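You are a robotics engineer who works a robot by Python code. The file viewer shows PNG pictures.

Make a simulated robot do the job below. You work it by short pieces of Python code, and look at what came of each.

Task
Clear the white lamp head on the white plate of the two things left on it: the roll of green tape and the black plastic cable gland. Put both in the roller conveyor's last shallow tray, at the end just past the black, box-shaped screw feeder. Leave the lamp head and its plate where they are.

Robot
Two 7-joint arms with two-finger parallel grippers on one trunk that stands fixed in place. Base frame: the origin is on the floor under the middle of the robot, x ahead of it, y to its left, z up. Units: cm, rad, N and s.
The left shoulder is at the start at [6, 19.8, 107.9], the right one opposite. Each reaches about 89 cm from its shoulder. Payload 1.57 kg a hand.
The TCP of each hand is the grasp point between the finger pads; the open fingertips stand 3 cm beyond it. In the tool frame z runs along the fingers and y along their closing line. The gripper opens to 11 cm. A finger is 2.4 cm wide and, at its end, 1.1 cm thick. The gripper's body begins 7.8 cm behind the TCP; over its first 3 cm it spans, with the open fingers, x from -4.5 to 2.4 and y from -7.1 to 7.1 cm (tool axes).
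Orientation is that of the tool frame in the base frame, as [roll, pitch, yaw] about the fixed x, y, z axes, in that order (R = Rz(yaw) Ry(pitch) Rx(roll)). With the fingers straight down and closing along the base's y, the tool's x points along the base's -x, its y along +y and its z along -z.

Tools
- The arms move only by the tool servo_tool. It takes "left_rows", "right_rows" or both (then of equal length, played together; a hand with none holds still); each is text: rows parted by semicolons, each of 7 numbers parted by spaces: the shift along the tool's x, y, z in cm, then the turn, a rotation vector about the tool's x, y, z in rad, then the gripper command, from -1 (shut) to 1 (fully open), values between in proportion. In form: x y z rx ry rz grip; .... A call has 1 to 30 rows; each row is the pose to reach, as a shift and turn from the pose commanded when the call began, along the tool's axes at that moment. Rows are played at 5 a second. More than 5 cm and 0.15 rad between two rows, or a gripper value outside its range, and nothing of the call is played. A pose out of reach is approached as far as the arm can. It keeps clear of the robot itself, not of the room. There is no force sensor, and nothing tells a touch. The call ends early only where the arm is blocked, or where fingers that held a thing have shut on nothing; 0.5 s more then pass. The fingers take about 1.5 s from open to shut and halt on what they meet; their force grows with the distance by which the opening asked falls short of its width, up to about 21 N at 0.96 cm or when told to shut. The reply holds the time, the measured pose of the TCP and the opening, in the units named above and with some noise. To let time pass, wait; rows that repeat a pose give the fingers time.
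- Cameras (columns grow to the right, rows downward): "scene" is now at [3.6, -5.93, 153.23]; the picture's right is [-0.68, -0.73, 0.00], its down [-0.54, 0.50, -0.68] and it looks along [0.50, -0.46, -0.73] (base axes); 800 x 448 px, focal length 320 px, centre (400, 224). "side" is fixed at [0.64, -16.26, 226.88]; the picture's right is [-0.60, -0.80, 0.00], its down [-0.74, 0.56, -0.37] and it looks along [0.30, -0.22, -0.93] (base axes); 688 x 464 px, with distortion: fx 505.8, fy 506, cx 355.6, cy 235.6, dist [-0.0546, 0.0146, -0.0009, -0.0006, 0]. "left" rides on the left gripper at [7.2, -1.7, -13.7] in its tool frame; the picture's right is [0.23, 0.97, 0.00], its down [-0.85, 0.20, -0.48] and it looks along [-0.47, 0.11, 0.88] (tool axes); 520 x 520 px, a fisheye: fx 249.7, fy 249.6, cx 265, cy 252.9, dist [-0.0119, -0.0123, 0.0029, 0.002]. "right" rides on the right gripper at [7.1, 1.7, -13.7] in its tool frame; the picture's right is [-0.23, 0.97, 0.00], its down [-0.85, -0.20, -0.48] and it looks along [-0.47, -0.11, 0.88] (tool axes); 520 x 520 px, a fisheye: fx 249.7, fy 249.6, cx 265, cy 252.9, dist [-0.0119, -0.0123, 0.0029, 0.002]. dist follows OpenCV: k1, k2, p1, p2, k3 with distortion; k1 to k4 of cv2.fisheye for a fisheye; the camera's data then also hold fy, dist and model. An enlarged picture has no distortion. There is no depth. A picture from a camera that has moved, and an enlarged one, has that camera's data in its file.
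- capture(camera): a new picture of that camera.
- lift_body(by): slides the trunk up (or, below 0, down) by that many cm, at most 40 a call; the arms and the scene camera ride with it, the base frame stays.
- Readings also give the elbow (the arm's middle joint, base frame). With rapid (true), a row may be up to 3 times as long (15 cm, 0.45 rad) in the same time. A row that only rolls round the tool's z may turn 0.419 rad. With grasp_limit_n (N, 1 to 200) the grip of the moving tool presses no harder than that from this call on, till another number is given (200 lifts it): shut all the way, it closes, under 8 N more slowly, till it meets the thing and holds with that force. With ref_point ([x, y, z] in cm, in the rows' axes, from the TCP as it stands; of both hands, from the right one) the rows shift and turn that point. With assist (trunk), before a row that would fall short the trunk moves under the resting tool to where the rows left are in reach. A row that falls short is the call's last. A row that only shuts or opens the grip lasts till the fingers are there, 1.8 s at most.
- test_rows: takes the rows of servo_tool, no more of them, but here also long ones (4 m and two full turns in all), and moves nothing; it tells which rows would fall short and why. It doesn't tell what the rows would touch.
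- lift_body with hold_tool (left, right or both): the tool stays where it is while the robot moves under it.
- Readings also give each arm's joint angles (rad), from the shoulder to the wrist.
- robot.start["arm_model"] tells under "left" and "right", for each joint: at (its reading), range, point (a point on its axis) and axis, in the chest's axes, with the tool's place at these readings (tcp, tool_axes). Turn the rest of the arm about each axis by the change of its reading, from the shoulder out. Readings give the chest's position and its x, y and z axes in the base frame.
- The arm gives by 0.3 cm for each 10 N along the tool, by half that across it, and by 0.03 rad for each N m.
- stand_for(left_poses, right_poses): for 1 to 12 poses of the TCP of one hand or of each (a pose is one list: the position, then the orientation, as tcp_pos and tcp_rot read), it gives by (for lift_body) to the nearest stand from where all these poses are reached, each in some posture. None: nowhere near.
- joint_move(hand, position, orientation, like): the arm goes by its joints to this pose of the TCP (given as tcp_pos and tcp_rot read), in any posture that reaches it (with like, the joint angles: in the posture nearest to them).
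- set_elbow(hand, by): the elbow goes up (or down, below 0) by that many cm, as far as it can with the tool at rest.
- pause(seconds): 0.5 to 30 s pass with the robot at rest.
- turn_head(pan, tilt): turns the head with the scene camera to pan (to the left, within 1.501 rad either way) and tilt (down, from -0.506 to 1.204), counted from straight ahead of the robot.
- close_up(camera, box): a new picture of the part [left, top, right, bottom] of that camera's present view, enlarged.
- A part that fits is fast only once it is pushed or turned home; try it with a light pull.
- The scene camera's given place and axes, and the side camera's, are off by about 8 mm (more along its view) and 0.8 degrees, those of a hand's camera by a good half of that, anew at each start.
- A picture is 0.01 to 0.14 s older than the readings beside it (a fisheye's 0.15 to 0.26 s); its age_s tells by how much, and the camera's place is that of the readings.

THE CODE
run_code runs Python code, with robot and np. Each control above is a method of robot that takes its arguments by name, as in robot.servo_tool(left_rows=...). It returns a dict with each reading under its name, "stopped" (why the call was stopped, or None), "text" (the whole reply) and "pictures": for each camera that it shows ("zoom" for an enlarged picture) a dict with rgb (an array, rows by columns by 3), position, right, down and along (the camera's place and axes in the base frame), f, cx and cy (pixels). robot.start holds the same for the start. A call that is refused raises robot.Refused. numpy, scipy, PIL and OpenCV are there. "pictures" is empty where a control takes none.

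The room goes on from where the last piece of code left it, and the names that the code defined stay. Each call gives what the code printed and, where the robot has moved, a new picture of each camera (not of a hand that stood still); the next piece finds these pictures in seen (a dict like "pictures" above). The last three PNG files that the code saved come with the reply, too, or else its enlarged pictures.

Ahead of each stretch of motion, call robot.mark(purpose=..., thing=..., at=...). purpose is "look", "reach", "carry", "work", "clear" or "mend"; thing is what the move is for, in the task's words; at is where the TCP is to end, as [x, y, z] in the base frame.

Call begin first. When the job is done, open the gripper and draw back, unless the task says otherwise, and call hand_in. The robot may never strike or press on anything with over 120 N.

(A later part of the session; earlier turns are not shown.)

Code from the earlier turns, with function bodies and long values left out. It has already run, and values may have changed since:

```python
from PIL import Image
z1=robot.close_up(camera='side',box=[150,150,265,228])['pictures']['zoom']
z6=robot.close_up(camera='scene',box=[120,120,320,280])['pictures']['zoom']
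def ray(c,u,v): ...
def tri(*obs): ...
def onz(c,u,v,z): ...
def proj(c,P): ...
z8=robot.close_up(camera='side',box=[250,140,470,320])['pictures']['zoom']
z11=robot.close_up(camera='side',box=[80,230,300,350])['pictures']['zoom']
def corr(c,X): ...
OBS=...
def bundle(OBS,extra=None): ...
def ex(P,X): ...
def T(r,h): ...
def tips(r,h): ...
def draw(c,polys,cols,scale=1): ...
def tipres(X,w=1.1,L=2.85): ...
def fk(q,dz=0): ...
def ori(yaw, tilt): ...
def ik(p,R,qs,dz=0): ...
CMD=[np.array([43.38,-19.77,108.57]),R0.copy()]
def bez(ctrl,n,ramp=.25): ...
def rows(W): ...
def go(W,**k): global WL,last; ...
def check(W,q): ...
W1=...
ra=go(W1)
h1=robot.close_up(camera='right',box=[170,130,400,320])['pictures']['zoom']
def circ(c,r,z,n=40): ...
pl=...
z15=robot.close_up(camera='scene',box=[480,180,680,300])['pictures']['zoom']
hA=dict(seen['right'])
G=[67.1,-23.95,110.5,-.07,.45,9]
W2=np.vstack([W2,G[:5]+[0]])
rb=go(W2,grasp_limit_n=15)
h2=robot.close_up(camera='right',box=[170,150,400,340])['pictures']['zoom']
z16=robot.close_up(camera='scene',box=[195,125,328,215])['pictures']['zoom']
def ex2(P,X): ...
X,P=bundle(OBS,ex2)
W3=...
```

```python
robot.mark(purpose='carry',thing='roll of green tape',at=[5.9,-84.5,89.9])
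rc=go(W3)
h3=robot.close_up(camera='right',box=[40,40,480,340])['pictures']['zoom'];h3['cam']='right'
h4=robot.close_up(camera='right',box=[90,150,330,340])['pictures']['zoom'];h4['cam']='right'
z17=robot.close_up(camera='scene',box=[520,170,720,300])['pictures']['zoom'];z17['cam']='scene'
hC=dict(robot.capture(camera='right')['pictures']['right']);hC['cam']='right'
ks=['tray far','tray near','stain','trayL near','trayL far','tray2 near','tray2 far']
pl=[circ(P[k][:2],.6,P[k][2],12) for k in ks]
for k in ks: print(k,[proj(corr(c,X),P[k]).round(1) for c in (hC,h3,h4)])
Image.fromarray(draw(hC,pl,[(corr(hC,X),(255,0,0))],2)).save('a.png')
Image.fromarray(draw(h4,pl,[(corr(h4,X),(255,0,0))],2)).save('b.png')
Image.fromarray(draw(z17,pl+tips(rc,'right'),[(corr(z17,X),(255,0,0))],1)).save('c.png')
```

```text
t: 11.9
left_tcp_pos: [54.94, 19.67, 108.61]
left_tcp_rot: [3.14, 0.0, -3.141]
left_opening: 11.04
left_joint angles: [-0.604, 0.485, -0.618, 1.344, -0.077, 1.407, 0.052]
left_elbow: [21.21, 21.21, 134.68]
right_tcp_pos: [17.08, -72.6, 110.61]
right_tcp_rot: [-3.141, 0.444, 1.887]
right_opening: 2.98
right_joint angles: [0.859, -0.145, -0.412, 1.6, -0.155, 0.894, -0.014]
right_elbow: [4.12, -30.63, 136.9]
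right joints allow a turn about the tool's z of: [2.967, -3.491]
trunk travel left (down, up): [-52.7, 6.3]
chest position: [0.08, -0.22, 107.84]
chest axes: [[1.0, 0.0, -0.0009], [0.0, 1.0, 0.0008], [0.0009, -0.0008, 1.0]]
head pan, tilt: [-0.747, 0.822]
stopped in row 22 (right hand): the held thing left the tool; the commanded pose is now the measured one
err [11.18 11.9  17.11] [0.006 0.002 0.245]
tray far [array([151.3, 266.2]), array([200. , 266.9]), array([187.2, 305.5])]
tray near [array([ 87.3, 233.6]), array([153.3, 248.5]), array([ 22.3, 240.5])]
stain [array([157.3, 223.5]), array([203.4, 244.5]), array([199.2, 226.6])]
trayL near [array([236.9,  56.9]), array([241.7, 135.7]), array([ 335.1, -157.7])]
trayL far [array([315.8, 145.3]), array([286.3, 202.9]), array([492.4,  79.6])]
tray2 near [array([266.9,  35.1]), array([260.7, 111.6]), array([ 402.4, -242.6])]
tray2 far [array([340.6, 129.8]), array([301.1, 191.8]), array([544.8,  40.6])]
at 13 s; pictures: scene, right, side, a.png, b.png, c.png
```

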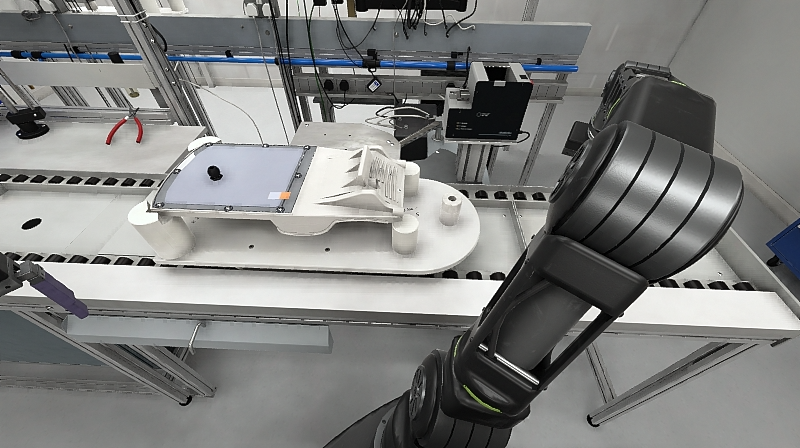

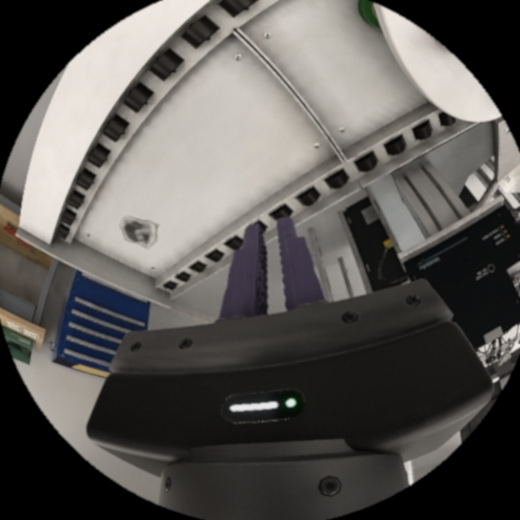

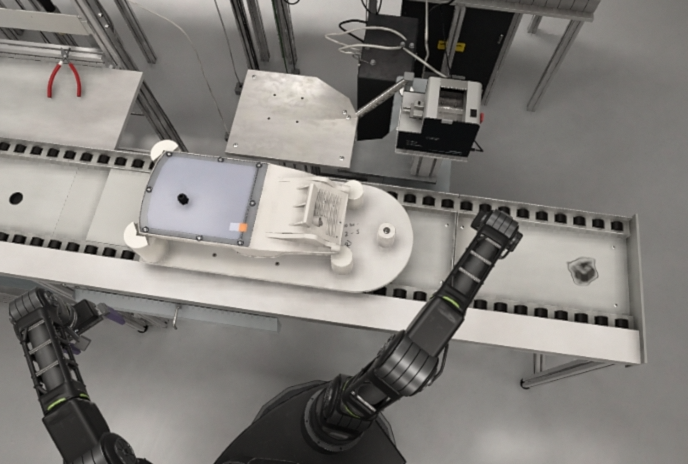

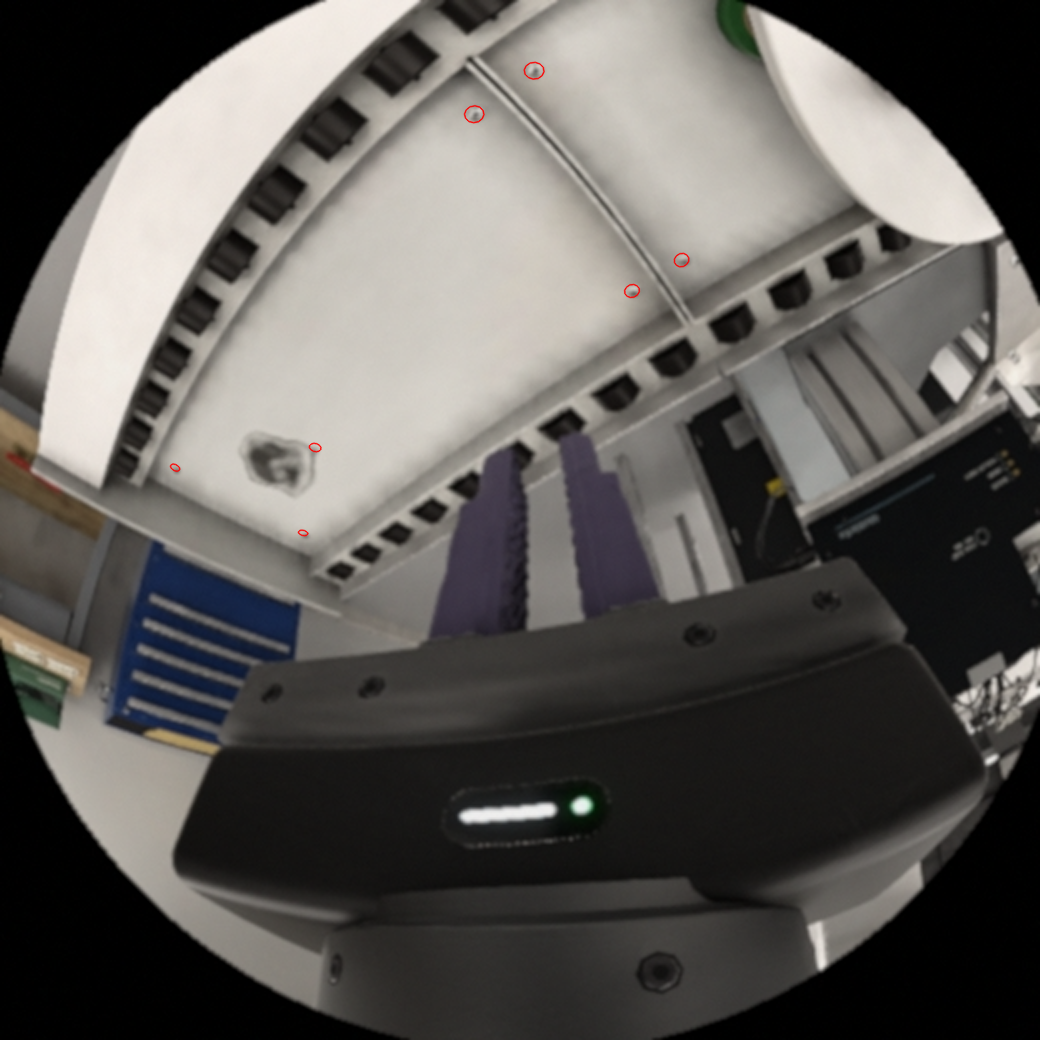

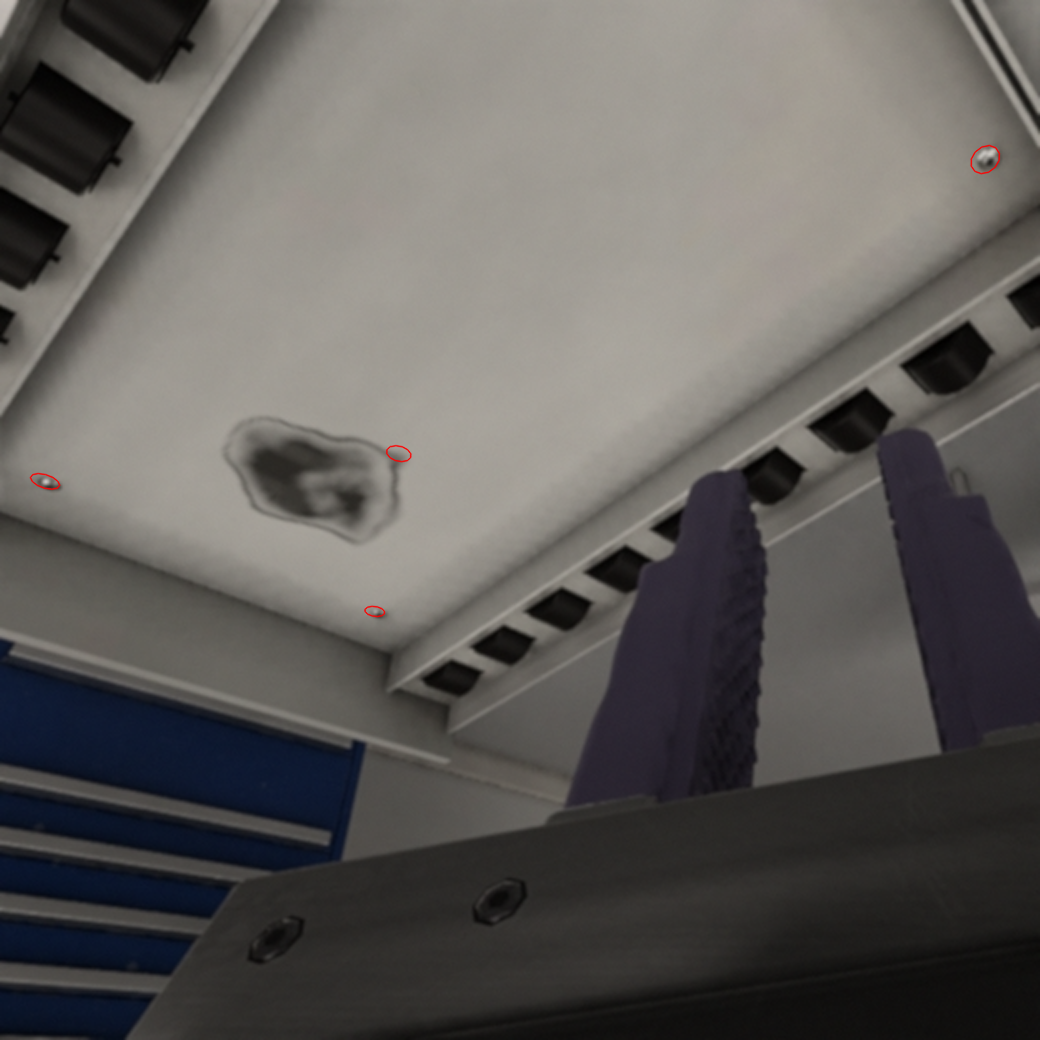

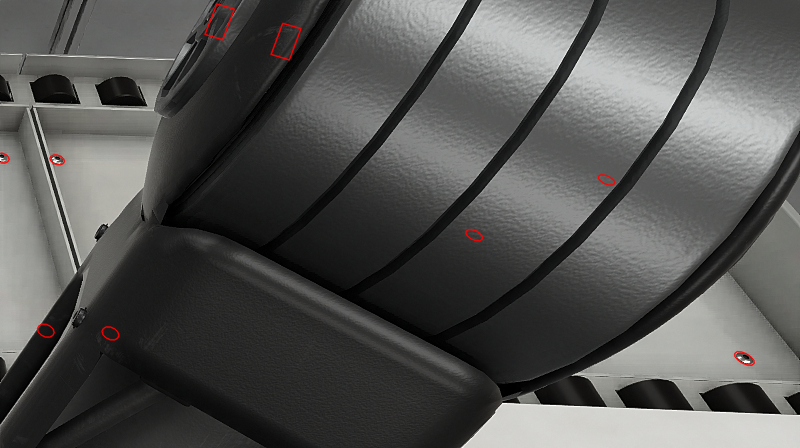

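```python
p,R=T(rc,'right');CMD[0]=p;CMD[1]=R
h5=robot.close_up(camera='right',box=[335,0,425,70])['pictures']['zoom'];h5['cam']='right'
print({a:b for a,b in h5.items() if a!='rgb'})
z18=robot.close_up(camera='scene',box=[380,180,540,300])['pictures']['zoom'];z18['cam']='scene'
z19=robot.close_up(camera='side',box=[320,180,480,320])['pictures']['zoom'];z19['cam']='side'
Image.fromarray(np.hstack([draw(h3,[],[],1.6),draw(h5,[],[],1.6)])).save('a.png')
Image.fromarray(draw(z18,[],[],1.5)).save('b.png')
Image.fromarray(draw(z19,[],[],1.5)).save('c.png')
```

```text
{'position': array([ 14.65, -60.23, 119.95]), 'right': array([0.99 , 0.105, 0.096]), 'down': array([-0.013, -0.601,  0.799]), 'along': array([ 0.141, -0.793, -0.593]), 'f': 291.9, 'cx': -106.2, 'cy': 625.8, 'age_s': 0.164, 'cam': 'right'}
at 13 s; pictures: a.png, b.png, c.png
```

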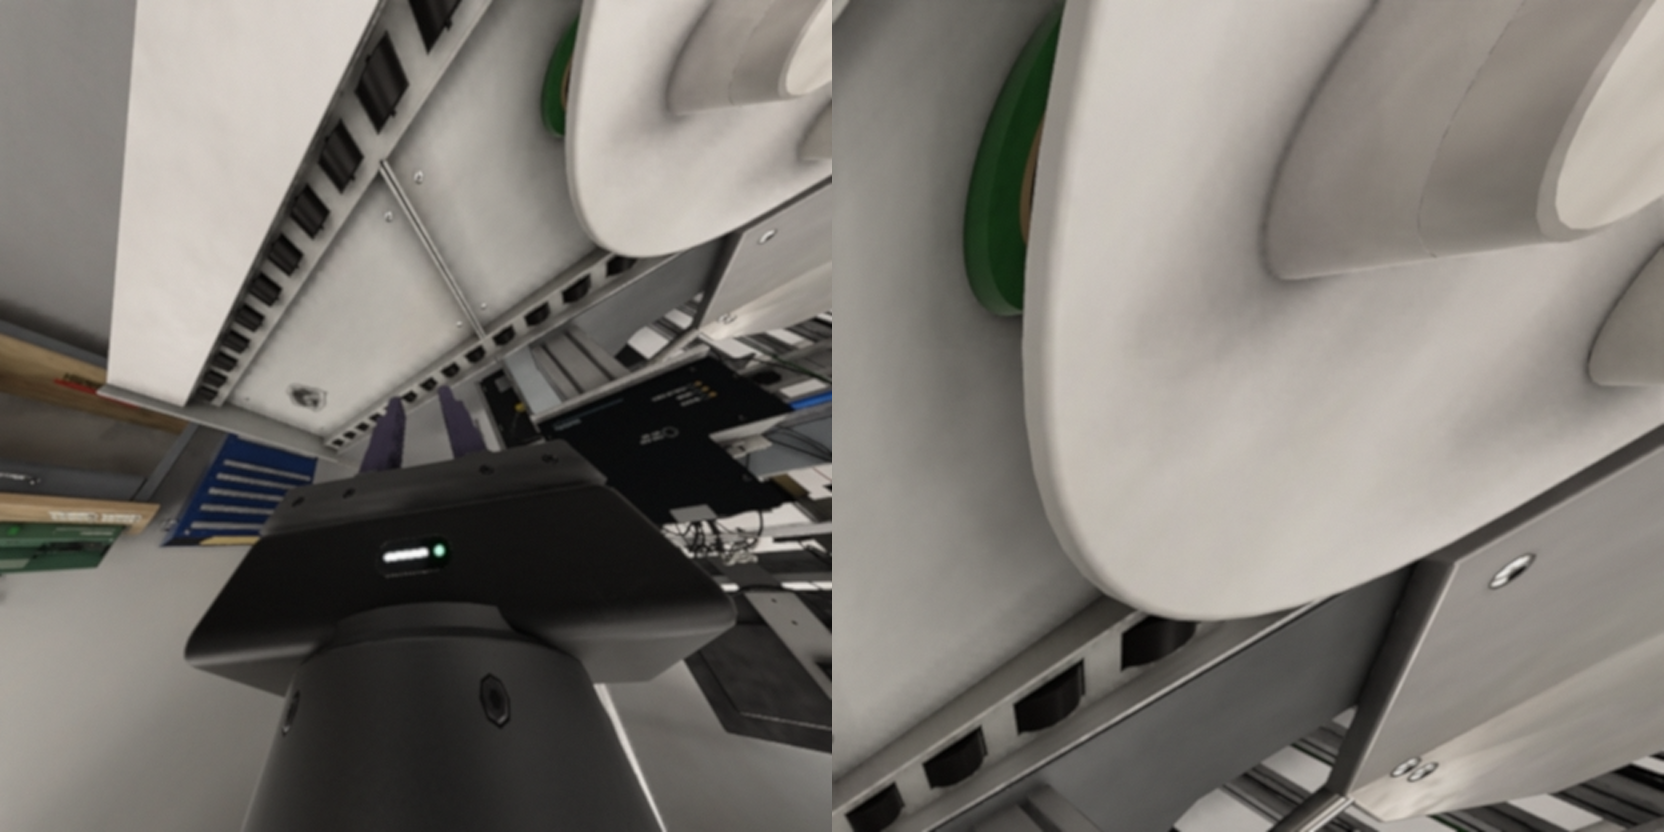

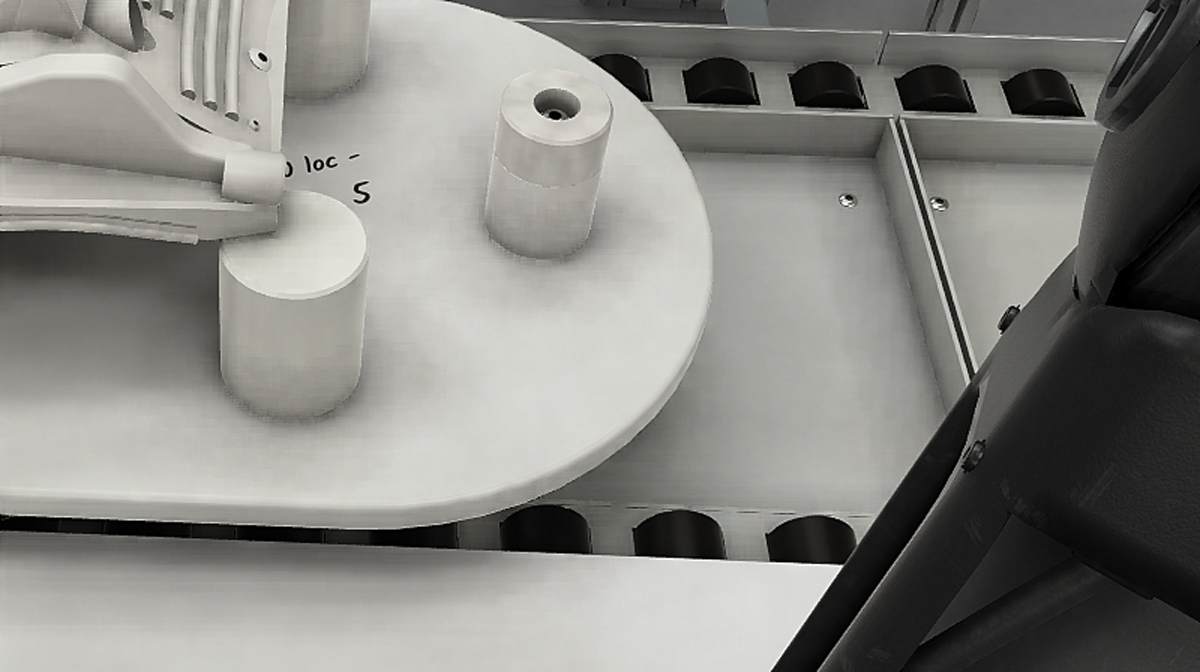

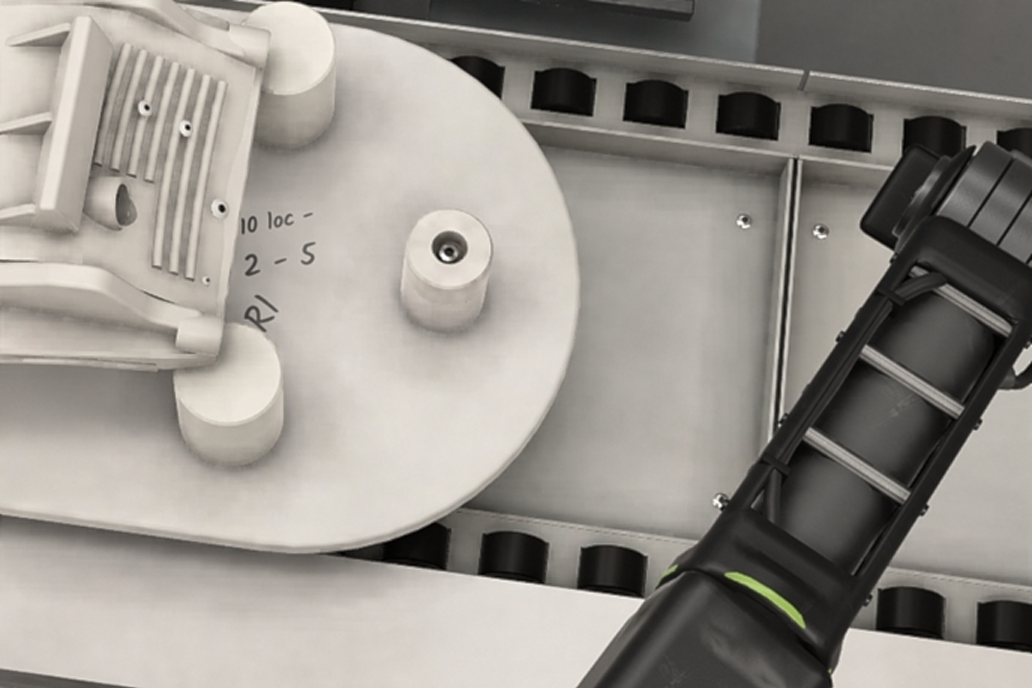

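```python
OBS['tray2 near']+=[(h3,419/1.6,177/1.6)]
OBS['trayL near']+=[(h3,388.5/1.6,216.5/1.6)]
OBS['trayL far']+=[(h4,493,79.5)]
OBS['tray2 far']+=[(hC,341,130.3)]
OBS['tray near']+=[(h4,23.5,241.5)]
OBS['tray far']+=[(h4,187.5,306)]
import io,contextlib
with contextlib.redirect_stdout(io.StringIO()): X,P=bundle(OBS,ex2)
for k in ks+['peg','rail','cover','hole2','gland top']: print(k,P[k])
O=P['tray2 near'].copy();U=P['tray near']-P['tray2 near']+P['tray far']-P['tray2 far'];U[2]=0;U/=np.linalg.norm(U);V=np.array([-U[1],U[0],0]);print(U,V)
def uv(p): p=np.array(p);return np.array([(p-O)@U,(p-O)@V,p[2]])
def xy(u,v,z): q=O+u*U+v*V;q[2]=z;return q
for k in ks+['peg','rail','cover','hole2']: print(k,uv(P[k]))
def fitc(q):
    q=np.array(q);A=np.c_[2*q[:,:2],np.ones(len(q))];s=np.linalg.lstsq(A,(q[:,:2]**2).sum(1),rcond=None)[0]
    r=np.sqrt(s[2]+s[0]**2+s[1]**2);return s[:2],r,np.abs(np.linalg.norm(q[:,:2]-s[:2],axis=1)-r).max()
c19=corr(z19,X);c5=corr(h5,X);c3=corr(h3,X);c18=corr(z18,X)
for z in (94,94.9):
  print('plate side',z,fitc([uv(onz(c19,u/1.5,v/1.5,z)) for u,v in [(380,30),(450,60),(525,125),(565,205),(579,290),(556,385),(505,460),(440,510),(360,538)]]))
  print('plate scene',z,fitc([uv(onz(c18,u/1.5,v/1.5,z)) for u,v in [(505,17),(590,60),(650,110),(690,175),(712,260),(690,350),(620,430),(530,480),(430,508)]]))
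  print('plate hand',z,fitc([uv(onz(c3,u/1.6,v/1.6,z)) for u,v in [(594,5),(583,80),(578,150),(588,215),(625,254),(680,252),(735,232),(790,201)]]))
print('tape bottom',[uv(onz(c5,(u-832)/1.6,v/1.6,86.1)) for u,v in [(1058,2),(1010,55),(980,125),(965,200),(968,270),(1000,313)]])
print('tape top',[uv(onz(c5,(u-832)/1.6,v/1.6,88)) for u,v in [(1055,22),(1020,75),(998,140),(986,215),(992,280),(1018,313)]])
print('divider top',[ (uv(a),b) for a,b in [tri((c19,796/1.5,157/1.5),(c18,897/1.5,118/1.5))]],uv(onz(c3,382/1.6,162/1.6,88.9)))
print('near rail edge',uv(onz(c19,600/1.5,527/1.5,89)),uv(onz(c18,700/1.5,508/1.5,89)))
print('cover edge',uv(onz(c19,600/1.5,590/1.5,90.7)),uv(onz(c18,700/1.5,558/1.5,90.7)))
h6=robot.close_up(camera='right',box=[300,0,420,30])['pictures']['zoom'];h6['cam']='right'
z20=robot.close_up(camera='scene',box=[120,200,320,300])['pictures']['zoom'];z20['cam']='scene'
l4=robot.close_up(camera='left',box=[10,90,140,260])['pictures']['zoom'];l4['cam']='left'
```

```text
tray far [  -5.065 -109.665   86.299]
tray near [-17.801 -97.002  86.3  ]
stain [  0.111 -94.794  86.343]
trayL near [ 14.634 -64.596  86.307]
trayL far [ 27.398 -77.333  86.29 ]
tray2 near [ 17.994 -61.232  86.329]
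tray2 far [ 30.714 -74.052  86.279]
peg [ 35.931 -53.755 102.018]
rail [  -5.451 -114.914   89.118]
cover [-26.104 -94.153  90.842]
hole2 [ 48.162 -25.603  94.944]
gland top [ 72.903 -14.824 109.776]
[-0.708 -0.706  0.   ] [ 0.706 -0.708  0.   ]
tray far [50.528 18.01  86.299]
tray near [50.604  0.05  86.3  ]
stain [36.362 11.135 86.343]
trayL near [ 4.754  0.009 86.307]
trayL far [ 4.711 18.041 86.29 ]
tray2 near [ 0.     0.    86.329]
tray2 far [ 0.046 18.059 86.279]
peg [-17.981   7.371 102.018]
rail [54.508 21.454 89.118]
cover [54.471 -7.83  90.842]
hole2 [-46.52   -3.924  94.944]
plate side 94 (array([-26.501,   7.856]), np.float64(16.366793164995688), np.float64(0.09351909207317632))
plate scene 94 (array([-26.506,   8.204]), np.float64(16.52336154592521), np.float64(0.10613769996602684))
plate hand 94 (array([-28.252,   7.554]), np.float64(17.467715722870423), np.float64(0.12746686035415422))
plate side 94.9 (array([-26.453,   7.505]), np.float64(16.25611097451854), np.float64(0.09288665920391281))
plate scene 94.9 (array([-26.533,   7.324]), np.float64(16.270529274790235), np.float64(0.10451363360030186))
plate hand 94.9 (array([-27.203,   7.171]), np.float64(16.859420626434886), np.float64(0.12302795904947672))
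tape bottom [array([-15.326,   1.091,  86.1  ]), array([-13.937,   0.992,  86.1  ]), array([-12.903,   1.611,  86.1  ]), array([-12.188,   2.773,  86.1  ]), array([-11.991,   4.453,  86.1  ]), array([-12.898,   6.438,  86.1  ])]
tape top [array([-14.26,   1.1 ,  88.  ]), array([-13.27 ,   1.286,  88.   ]), array([-12.527,   1.992,  88.   ]), array([-11.961,   3.222,  88.   ]), array([-11.924,   4.843,  88.   ]), array([-12.656,   6.352,  88.   ])]
divider top [(array([ 2.454, 21.487, 89.077]), [0.03, 0.03])] [ 2.252 -3.206 88.9  ]
near rail edge [-7.152 -3.418 89.   ] [-10.926  -3.903  89.   ]
cover edge [-6.948 -7.573 90.7  ] [-11.693  -7.605  90.7  ]
at 13 s; pictures: 043_zoom.png, 044_zoom.png, 045_zoom.png
```

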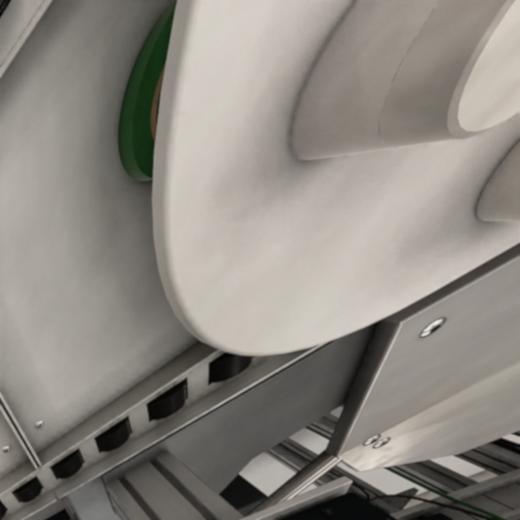

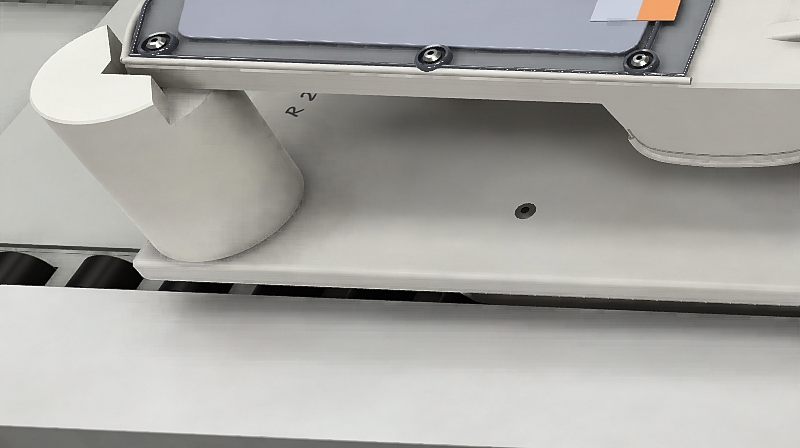

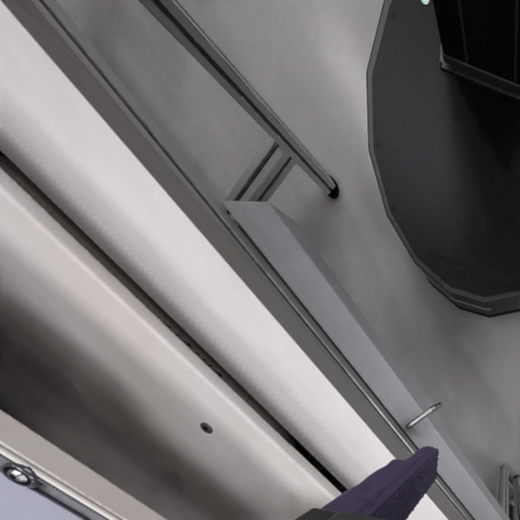

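```python
p0,Rs=T(robot.start,'right')
def tl(o): 
    a,b=tri(*[(corr(c,X),u,v) for c,u,v in o]);return (Rs.T@(a-p0)).round(2),b
print('cam',tl([(z6,597,238),(z11,552,230)]),tl([(z6,646,234),(z11,583,224)]),tl([(z6,592,189),(z11,548,198)]),tl([(z6,640,185),(z11,577,193)]))
print('housing',tl([(z6,479,196),(z11,457,147)]),tl([(z6,512,230),(z11,487,192)]))
BOX={'rail':[(-4.5,2.4),(-7.1,7.1),(-10.8,-7.8)],'motor':[(-4.5,2.6),(-7.1,7.1),(-14.5,-10.8)],'wrist':[(-4,4),(-4,4),(-28,-14.5)],'cam':[(5.5,9.5),(0,3.5),(-16,-12.8)]}
def edges(b,p,R):
    (x0,x1),(y0,y1),(a,c)=b;f=lambda *q:p+R@np.array(q)
    return [[f(x0,y0,z),f(x1,y0,z),f(x1,y1,z),f(x0,y1,z)] for z in (a,c)]+[[f(x,y,a),f(x,y,c)] for x in (x0,x1) for y in (y0,y1)]
def model(r,h='right'):
    p,R=T(r,h);o=r[h+'_opening']/2;pl=[]
    for k,b in BOX.items():
        if k!='wrist': pl+=edges(b,p,R)
    for s in (1,-1): pl+=edges([(-1.2,1.2),(s*o,s*(o+1.1)),(-7.8,3)],p,R)
    return pl
Image.fromarray(draw(z6,model(robot.start),[(corr(z6,X),(255,0,0))],3)[250:1300,1300:2400]).save('a.png')
Image.fromarray(draw(z11,model(robot.start),[(corr(z11,X),(255,0,0))],4)[:1100,1600:2700]).save('b.png')
Image.fromarray(draw(z16,model(rb),[(corr(z16,X),(255,0,0))],2)).save('c.png')
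```

```text
cam (array([  7.95,   3.22, -15.11]), [0.02, 0.02]) (array([  8.76,   1.23, -14.67]), [0.03, 0.03]) (array([  6.38,   2.21, -16.56]), [0.02, 0.02]) (array([  7.23,   0.33, -16.26]), [0.1, 0.1])
housing (array([ -2.25,   5.3 , -12.41]), [0.01, 0.01]) (array([  2.12,   5.36, -12.96]), [0.01, 0.01])
at 13 s; pictures: a.png, b.png, c.png
```

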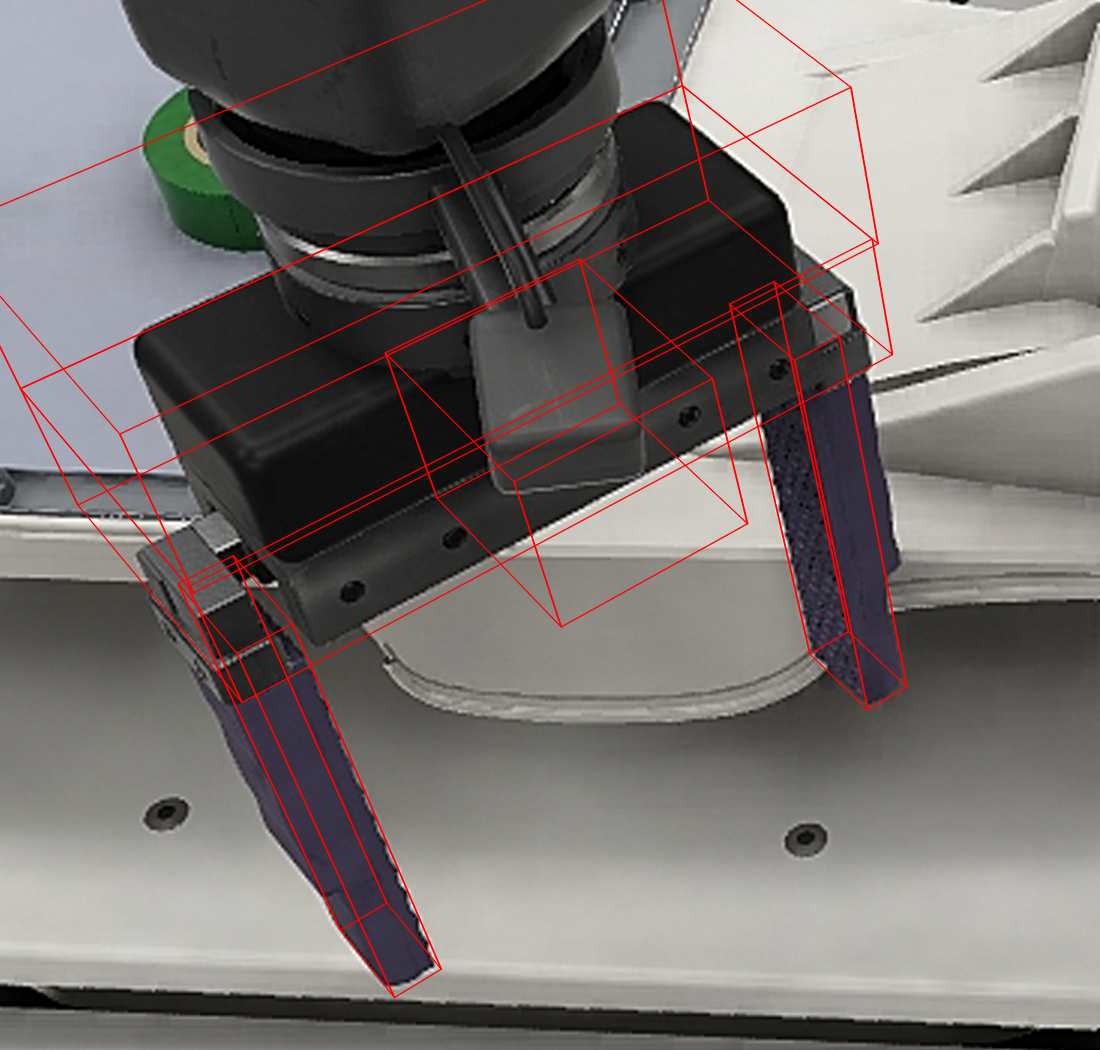

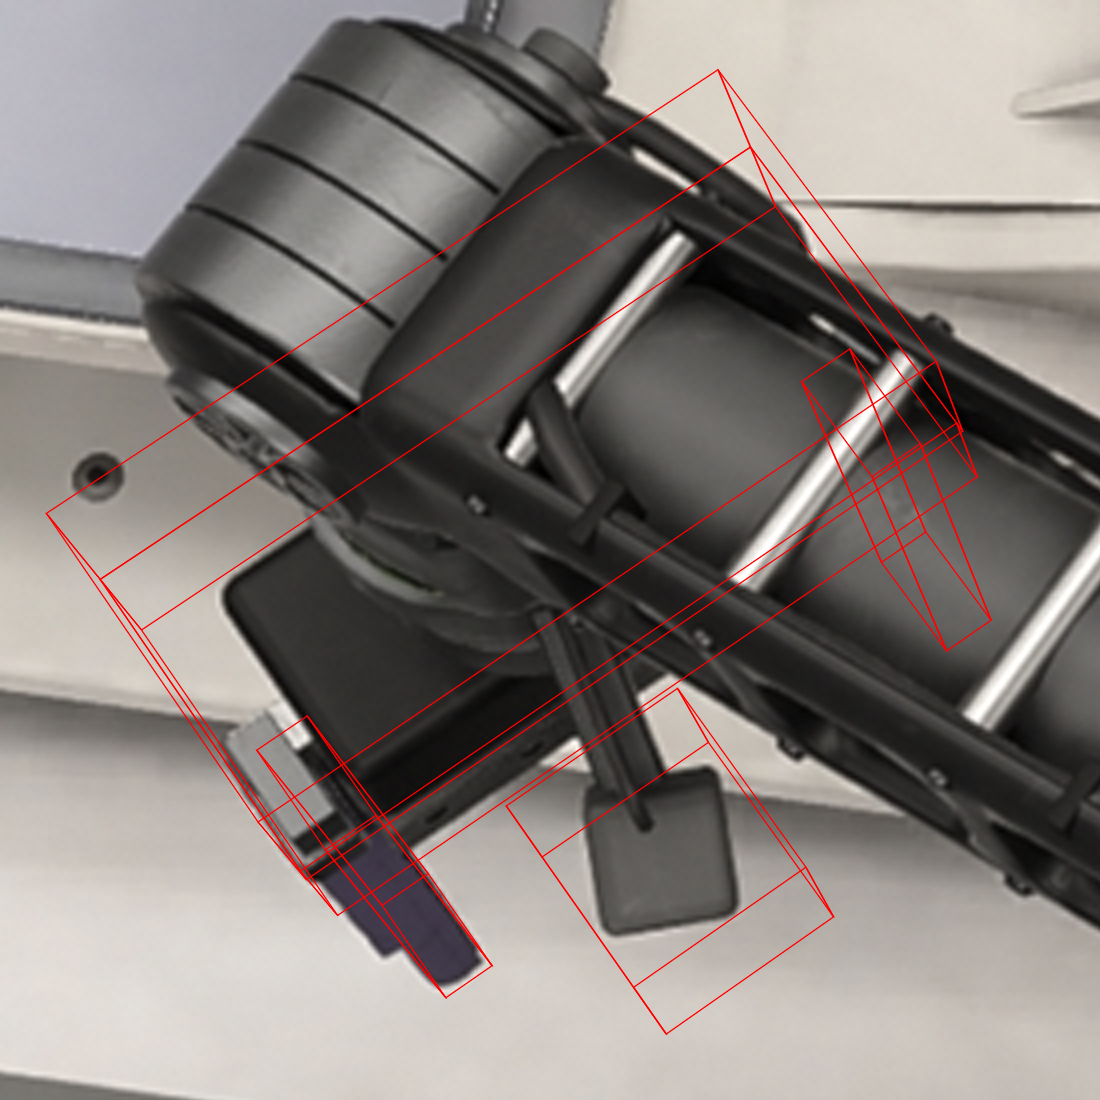

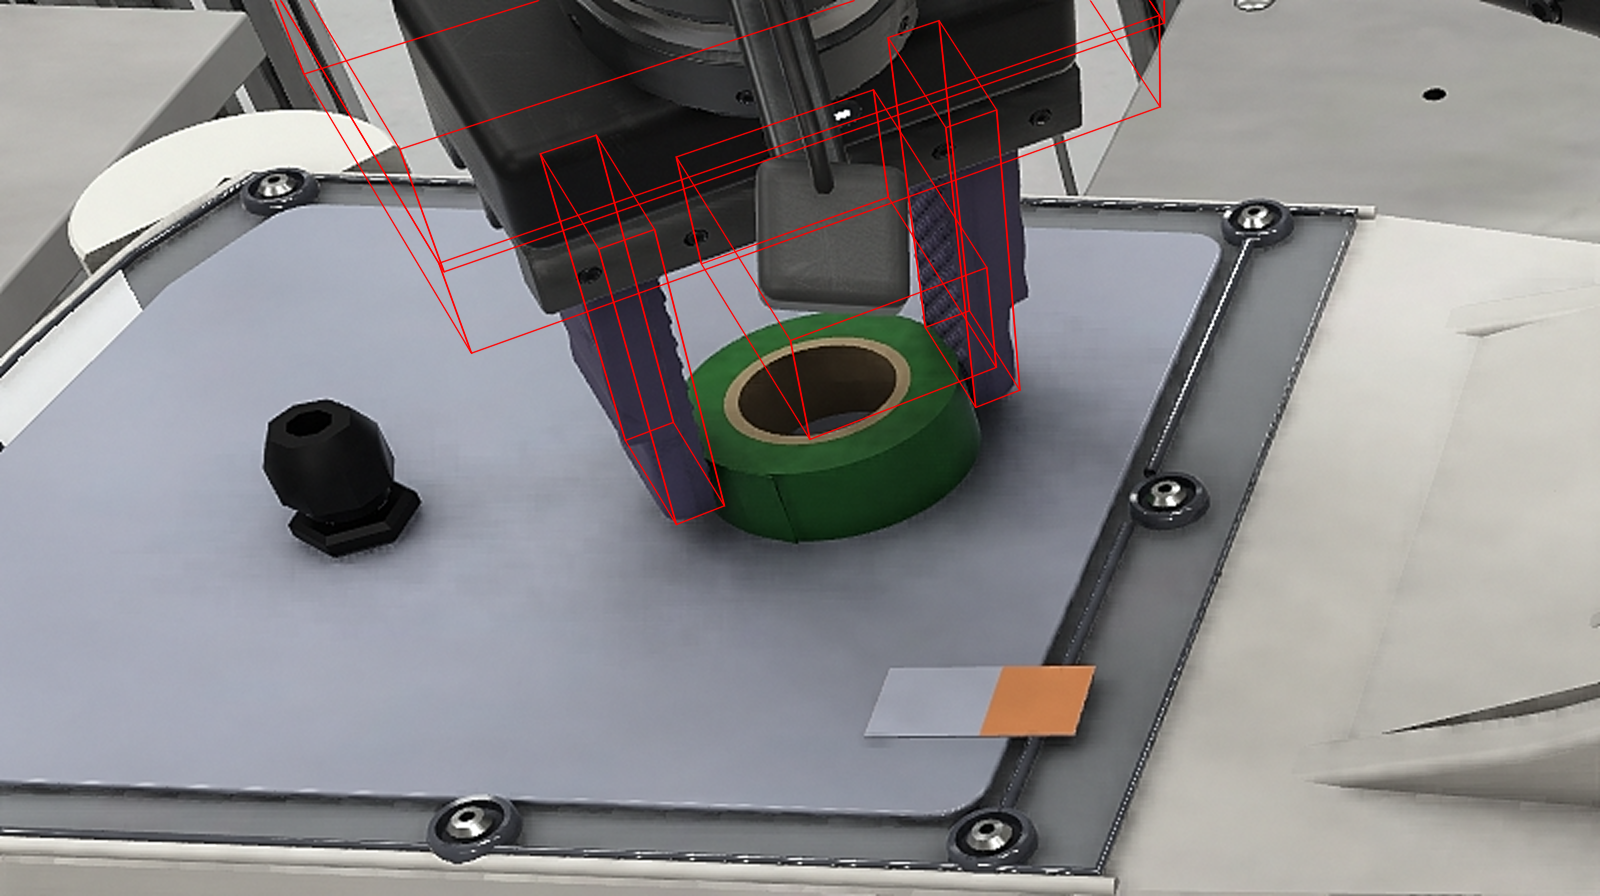

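```python
def boxpts(b,st=.5):
    g=[np.linspace(min(a),max(a),max(2,int(abs(a[1]-a[0])/st)+2)) for a in b]
    Q=np.stack(np.meshgrid(*g,indexing='ij'),-1);m=np.ones(Q.shape[:3],bool);m[1:-1,1:-1,1:-1]=False
    return Q[m]
def cylpts(r,z0,z1): return np.array([[r*np.cos(a),r*np.sin(a),z] for a in np.linspace(0,6.283,30) for z in np.arange(z0,z1+.01,.7)])
FIX={'body':boxpts([(-4.5,2.5),(-5.7,5.7),(-13.2,-7.5)]),'cam':boxpts([(5.6,8.9),(.1,3.4),(-16.7,-13.0)]),'stalk':boxpts([(3,7),(0,2.2),(-18.5,-15)]),'wrist':np.vstack([cylpts(3.8,-19,-13),cylpts(4.8,-28.5,-19)])}
def handpts(op):
    o=op/2;d=dict(FIX)
    d['fing']=np.vstack([boxpts(b) for s in (1,-1) for b in ([(-1.2,1.2),(s*o,s*(o+1.1)),(0,3)],[(-1.3,1.3),(s*o,s*(o+1.6)),(-6,.5)],[(-1.5,1.5),(s*o,s*(o+1.7)),(-9,-5.8)])])
    return d
def sdbox(Q,b):
    b=np.array(b);d=np.abs(Q-b.mean(1))-(b[:,1]-b[:,0])/2
    return np.linalg.norm(np.maximum(d,0),axis=1)+np.minimum(d.max(1),0)
def sdcyl(Q,c,r,z0,z1):
    d=np.c_[np.linalg.norm(Q[:,:2]-c,axis=1)-r,np.abs(Q[:,2]-(z0+z1)/2)-(z1-z0)/2]
    return np.linalg.norm(np.maximum(d,0),axis=1)+np.minimum(d.max(1),0)
FZ=86.15;PB=93.2
OB={'plate':lambda Q:np.minimum(sdcyl(Q,[-26.5,7.4],16.3,PB,94.95),sdbox(Q,[(-80,-26.5),(-9,23.7),(PB,94.95)])),
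'peg':lambda Q:sdcyl(Q,[-18,7.4],2.5,94,102.2),'post':lambda Q:sdcyl(Q,[-28.5,-2],3.2,94,103.5),
'rail':lambda Q:np.minimum(sdbox(Q,[(-90,55),(-7.6,-3.2),(80,89.2)]),sdbox(Q,[(-90,55),(-7.6,-4),(80,90.3)])),
'cover':lambda Q:sdbox(Q,[(-90,55),(-19,-7.5),(80,90.9)]),'div':lambda Q:sdbox(Q,[(2,2.8),(-4,22),(80,89.1)]),'far':lambda Q:sdbox(Q,[(-90,55),(21.4,27),(80,91)]),'floor':lambda Q:Q[:,2]-FZ}
def clear(p,R,op,floor=True):
    out=[]
    for k,Q in handpts(op).items():
        Wd=p+Q@R.T;Q2=np.c_[(Wd-O)@U,(Wd-O)@V,Wd[:,2]]
        for n,f in OB.items():
            if n=='floor' and k=='fing' and not floor: continue
            out.append((round(float(f(Q2).min()),2),k,n))
    return sorted(out)
TC=xy(-15.0,4.1,FZ);print(TC)
def grasp(C,yaw,tilt,beyond=.3,gap=.15):
    R=ori(yaw,tilt);h=np.array([np.cos(yaw),np.sin(yaw),0])
    return C+beyond*h+[0,0,gap]-R@np.array([1.2,0,3])
qc=np.array(rc['right_joint angles'])
for yaw in (.1,.25,.4,.55,.7):
    for tilt in (.7,.8,.85,.9,1.0):
        p=grasp(TC,yaw,tilt);R=ori(yaw,tilt);q,e=ik(p,R,qc)
        print(yaw,tilt,clear(p,R,8,False)[:3],'| flip',clear(p,R@np.diag([-1,-1,1]),8,False)[:2],round(e,2),q.round(2))
```

```text
[ 31.51  -53.543  86.15 ]
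0.1 0.7 [(-0.87, 'fing', 'plate'), (0.35, 'body', 'plate'), (1.35, 'fing', 'rail')] | flip [(-0.87, 'fing', 'plate'), (0.29, 'body', 'plate')] 0.0 [ 1.    0.08 -0.31  2.17  1.04  0.75 -2.28]
0.1 0.8 [(-0.86, 'fing', 'plate'), (0.47, 'body', 'plate'), (1.0, 'fing', 'rail')] | flip [(-0.86, 'fing', 'plate'), (0.45, 'body', 'plate')] 0.0 [ 1.07  0.13 -0.31  2.17  1.18  0.85 -2.45]
0.1 0.85 [(-0.77, 'fing', 'plate'), (0.17, 'cam', 'cover'), (0.59, 'body', 'plate')] | flip [(-0.77, 'fing', 'plate'), (0.45, 'body', 'rail')] 0.0 [ 1.1   0.15 -0.31  2.17  1.23  0.91 -2.52]
0.1 0.9 [(-0.69, 'cam', 'cover'), (-0.39, 'fing', 'plate'), (-0.09, 'cam', 'rail')] | flip [(-0.39, 'fing', 'plate'), (-0.06, 'body', 'rail')] 0.0 [ 1.14  0.18 -0.31  2.17  1.28  0.96 -2.58]
0.1 1.0 [(-2.18, 'cam', 'cover'), (-1.0, 'cam', 'rail'), (0.03, 'fing', 'rail')] | flip [(-1.1, 'body', 'rail'), (-0.42, 'body', 'cover')] 0.0 [ 1.21  0.24 -0.29  2.16  1.35  1.08 -2.69]
0.25 0.7 [(-0.87, 'fing', 'plate'), (0.69, 'body', 'plate'), (1.22, 'fing', 'rail')] | flip [(-0.87, 'fing', 'plate'), (0.66, 'body', 'plate')] 0.0 [ 1.09  0.14 -0.24  2.07  0.93  0.85 -2.3 ]
0.25 0.8 [(-0.61, 'fing', 'plate'), (0.89, 'body', 'plate'), (0.92, 'fing', 'rail')] | flip [(-0.61, 'fing', 'plate'), (0.87, 'body', 'plate')] 0.0 [ 1.16  0.18 -0.23  2.07  1.04  0.94 -2.43]
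0.25 0.85 [(-0.31, 'fing', 'plate'), (0.21, 'cam', 'cover'), (0.77, 'cam', 'rail')] | flip [(-0.31, 'fing', 'plate'), (0.45, 'body', 'rail')] 0.0 [ 1.19  0.21 -0.22  2.06  1.08  0.99 -2.49]
0.25 0.9 [(-0.17, 'cam', 'cover'), (-0.09, 'cam', 'rail'), (-0.08, 'fing', 'plate')] | flip [(-0.08, 'fing', 'plate'), (-0.06, 'body', 'rail')] 0.0 [ 1.23  0.23 -0.21  2.06  1.12  1.04 -2.55]
0.25 1.0 [(-1.62, 'cam', 'rail'), (-1.14, 'cam', 'cover'), (0.15, 'fing', 'rail')] | flip [(-1.1, 'body', 'rail'), (0.09, 'body', 'cover')] 0.0 [ 1.31  0.29 -0.18  2.04  1.18  1.14 -2.64]
0.4 0.7 [(-0.87, 'fing', 'plate'), (0.86, 'body', 'plate'), (1.2, 'fing', 'rail')] | flip [(-0.87, 'fing', 'plate'), (0.87, 'body', 'plate')] 0.0 [ 1.16  0.19 -0.16  1.98  0.82  0.95 -2.31]
0.4 0.8 [(-0.41, 'fing', 'plate'), (0.98, 'fing', 'rail'), (1.1, 'body', 'plate')] | flip [(-0.41, 'fing', 'plate'), (0.95, 'body', 'rail')] 0.0 [ 1.23  0.24 -0.14  1.96  0.91  1.03 -2.42]
0.4 0.85 [(-0.05, 'fing', 'plate'), (0.77, 'cam', 'rail'), (0.86, 'fing', 'rail')] | flip [(-0.05, 'fing', 'plate'), (0.45, 'body', 'rail')] 0.0 [ 1.27  0.26 -0.12  1.95  0.94  1.07 -2.47]
0.4 0.9 [(-0.09, 'cam', 'rail'), (0.21, 'fing', 'plate'), (0.72, 'fing', 'rail')] | flip [(-0.06, 'body', 'rail'), (0.21, 'fing', 'plate')] 0.0 [ 1.31  0.29 -0.11  1.94  0.98  1.12 -2.51]
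0.4 1.0 [(-1.58, 'cam', 'rail'), (0.12, 'cam', 'div'), (0.41, 'fing', 'rail')] | flip [(-1.05, 'body', 'rail'), (0.41, 'fing', 'rail')] 0.0 [ 1.39  0.35 -0.07  1.91  1.03  1.2  -2.59]
0.55 0.7 [(-0.87, 'fing', 'plate'), (0.89, 'body', 'plate'), (1.31, 'fing', 'rail')] | flip [(-0.87, 'fing', 'plate'), (0.91, 'body', 'plate')] 0.0 [ 1.22  0.24 -0.08  1.88  0.71  1.03 -2.33]
0.55 0.8 [(-0.22, 'fing', 'plate'), (1.14, 'body', 'plate'), (1.17, 'fing', 'rail')] | flip [(-0.22, 'fing', 'plate'), (1.01, 'body', 'rail')] 0.0 [ 1.3   0.29 -0.05  1.85  0.78  1.11 -2.42]
0.55 0.85 [(0.0, 'fing', 'plate'), (1.09, 'fing', 'rail'), (1.18, 'cam', 'rail')] | flip [(0.0, 'fing', 'plate'), (0.54, 'body', 'rail')] 0.0 [ 1.34  0.32 -0.03  1.83  0.81  1.15 -2.46]
0.55 0.9 [(0.25, 'fing', 'plate'), (0.79, 'cam', 'rail'), (1.0, 'fing', 'rail')] | flip [(0.24, 'body', 'rail'), (0.25, 'fing', 'plate')] 0.0 [ 1.38  0.35 -0.01  1.82  0.84  1.19 -2.49]
0.55 1.0 [(-0.21, 'cam', 'div'), (-0.21, 'cam', 'rail'), (0.71, 'body', 'rail')] | flip [(-0.12, 'body', 'rail'), (0.79, 'fing', 'rail')] 0.0 [-0.76 -1.33 -1.47  1.78 -0.6   1.11 -1.45]
0.7 0.7 [(-0.87, 'fing', 'plate'), (0.76, 'body', 'plate'), (1.53, 'fing', 'rail')] | flip [(-0.87, 'fing', 'plate'), (0.75, 'body', 'plate')] 0.0 [ 1.27  0.3  -0.    1.78  0.6   1.12 -2.35]
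0.7 0.8 [(-0.52, 'fing', 'plate'), (0.99, 'body', 'plate'), (1.48, 'fing', 'rail')] | flip [(-0.52, 'fing', 'plate'), (0.99, 'body', 'plate')] 0.0 [ 1.35  0.35  0.04  1.74  0.66  1.2  -2.42]
0.7 0.85 [(-0.31, 'fing', 'plate'), (1.14, 'body', 'plate'), (1.45, 'fing', 'rail')] | flip [(-0.31, 'fing', 'plate'), (1.14, 'body', 'plate')] 0.0 [-0.85 -1.21 -1.49  1.71 -0.64  1.22 -1.46]
0.7 0.9 [(-0.01, 'fing', 'plate'), (1.12, 'cam', 'div'), (1.32, 'body', 'plate')] | flip [(-0.01, 'fing', 'plate'), (1.3, 'body', 'rail')] 0.0 [-0.86 -1.25 -1.48  1.69 -0.63  1.24 -1.49]
0.7 1.0 [(-0.38, 'cam', 'div'), (0.74, 'fing', 'plate'), (1.34, 'fing', 'rail')] | flip [(0.74, 'fing', 'plate'), (0.75, 'body', 'rail')] 0.0 [-0.86 -1.34 -1.47  1.64 -0.61  1.28 -1.53]
at 13 s; pictures: none, as the robot has not moved
```

```python
z21=robot.close_up(camera='scene',box=[410,225,520,290])['pictures']['zoom'];z21['cam']='scene'
pc=xy(-26.5,7.4,0)
im=draw(z21,[circ(pc,16.27,94.95,120),circ(pc,16.27,93.5,120)],[(corr(z21,X),(255,0,0))],2)
Image.fromarray(im).save('a.png')
for z in (93,93.4,93.8): print(z,fitc([uv(onz(c18,u/1.5,v/1.5,z)) for u,v in [(380,529),(440,524),(500,512),(600,461),(660,410),(695,355)]]),[np.linalg.norm(uv(onz(c18,u/1.5,v/1.5,z))[:2]-[-26.5,7.4]).round(2).item() for u,v in [(380,529),(440,524),(500,512),(600,461),(660,410),(695,355)]])
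h7=robot.close_up(camera='right',box=[150,0,290,100])['pictures']['zoom'];h7['cam']='right'
Image.fromarray(draw(h7,[[xy(-30,v,z),xy(30,v,z)] for v,z in ((-3.3,89.1),(-3.3,86.15),(-7.6,90.85))],[(corr(h7,X),(255,0,0))],2)).save('b.png')
z22=robot.close_up(camera='side',box=[370,260,470,320])['pictures']['zoom'];z22['cam']='side'
Image.fromarray(draw(z22,[[xy(-30,v,z),xy(30,v,z)] for v,z in ((-3.3,89.1),(-7.6,90.85))],[(corr(z22,X),(255,0,0))],2)).save('c.png')
```

```text
93 (array([-26.424,   8.116]), np.float64(16.61396925460129), np.float64(0.08727254089620473)) [15.88, 15.94, 16.07, 16.04, 16.26, 16.43]
93.4 (array([-26.436,   7.731]), np.float64(16.502872002221633), np.float64(0.08668895130642795)) [16.15, 16.2, 16.31, 16.21, 16.36, 16.45]
93.8 (array([-26.448,   7.347]), np.float64(16.391774749841844), np.float64(0.08610536171664762)) [16.42, 16.46, 16.55, 16.38, 16.47, 16.48]
at 13 s; pictures: a.png, b.png, c.png
```

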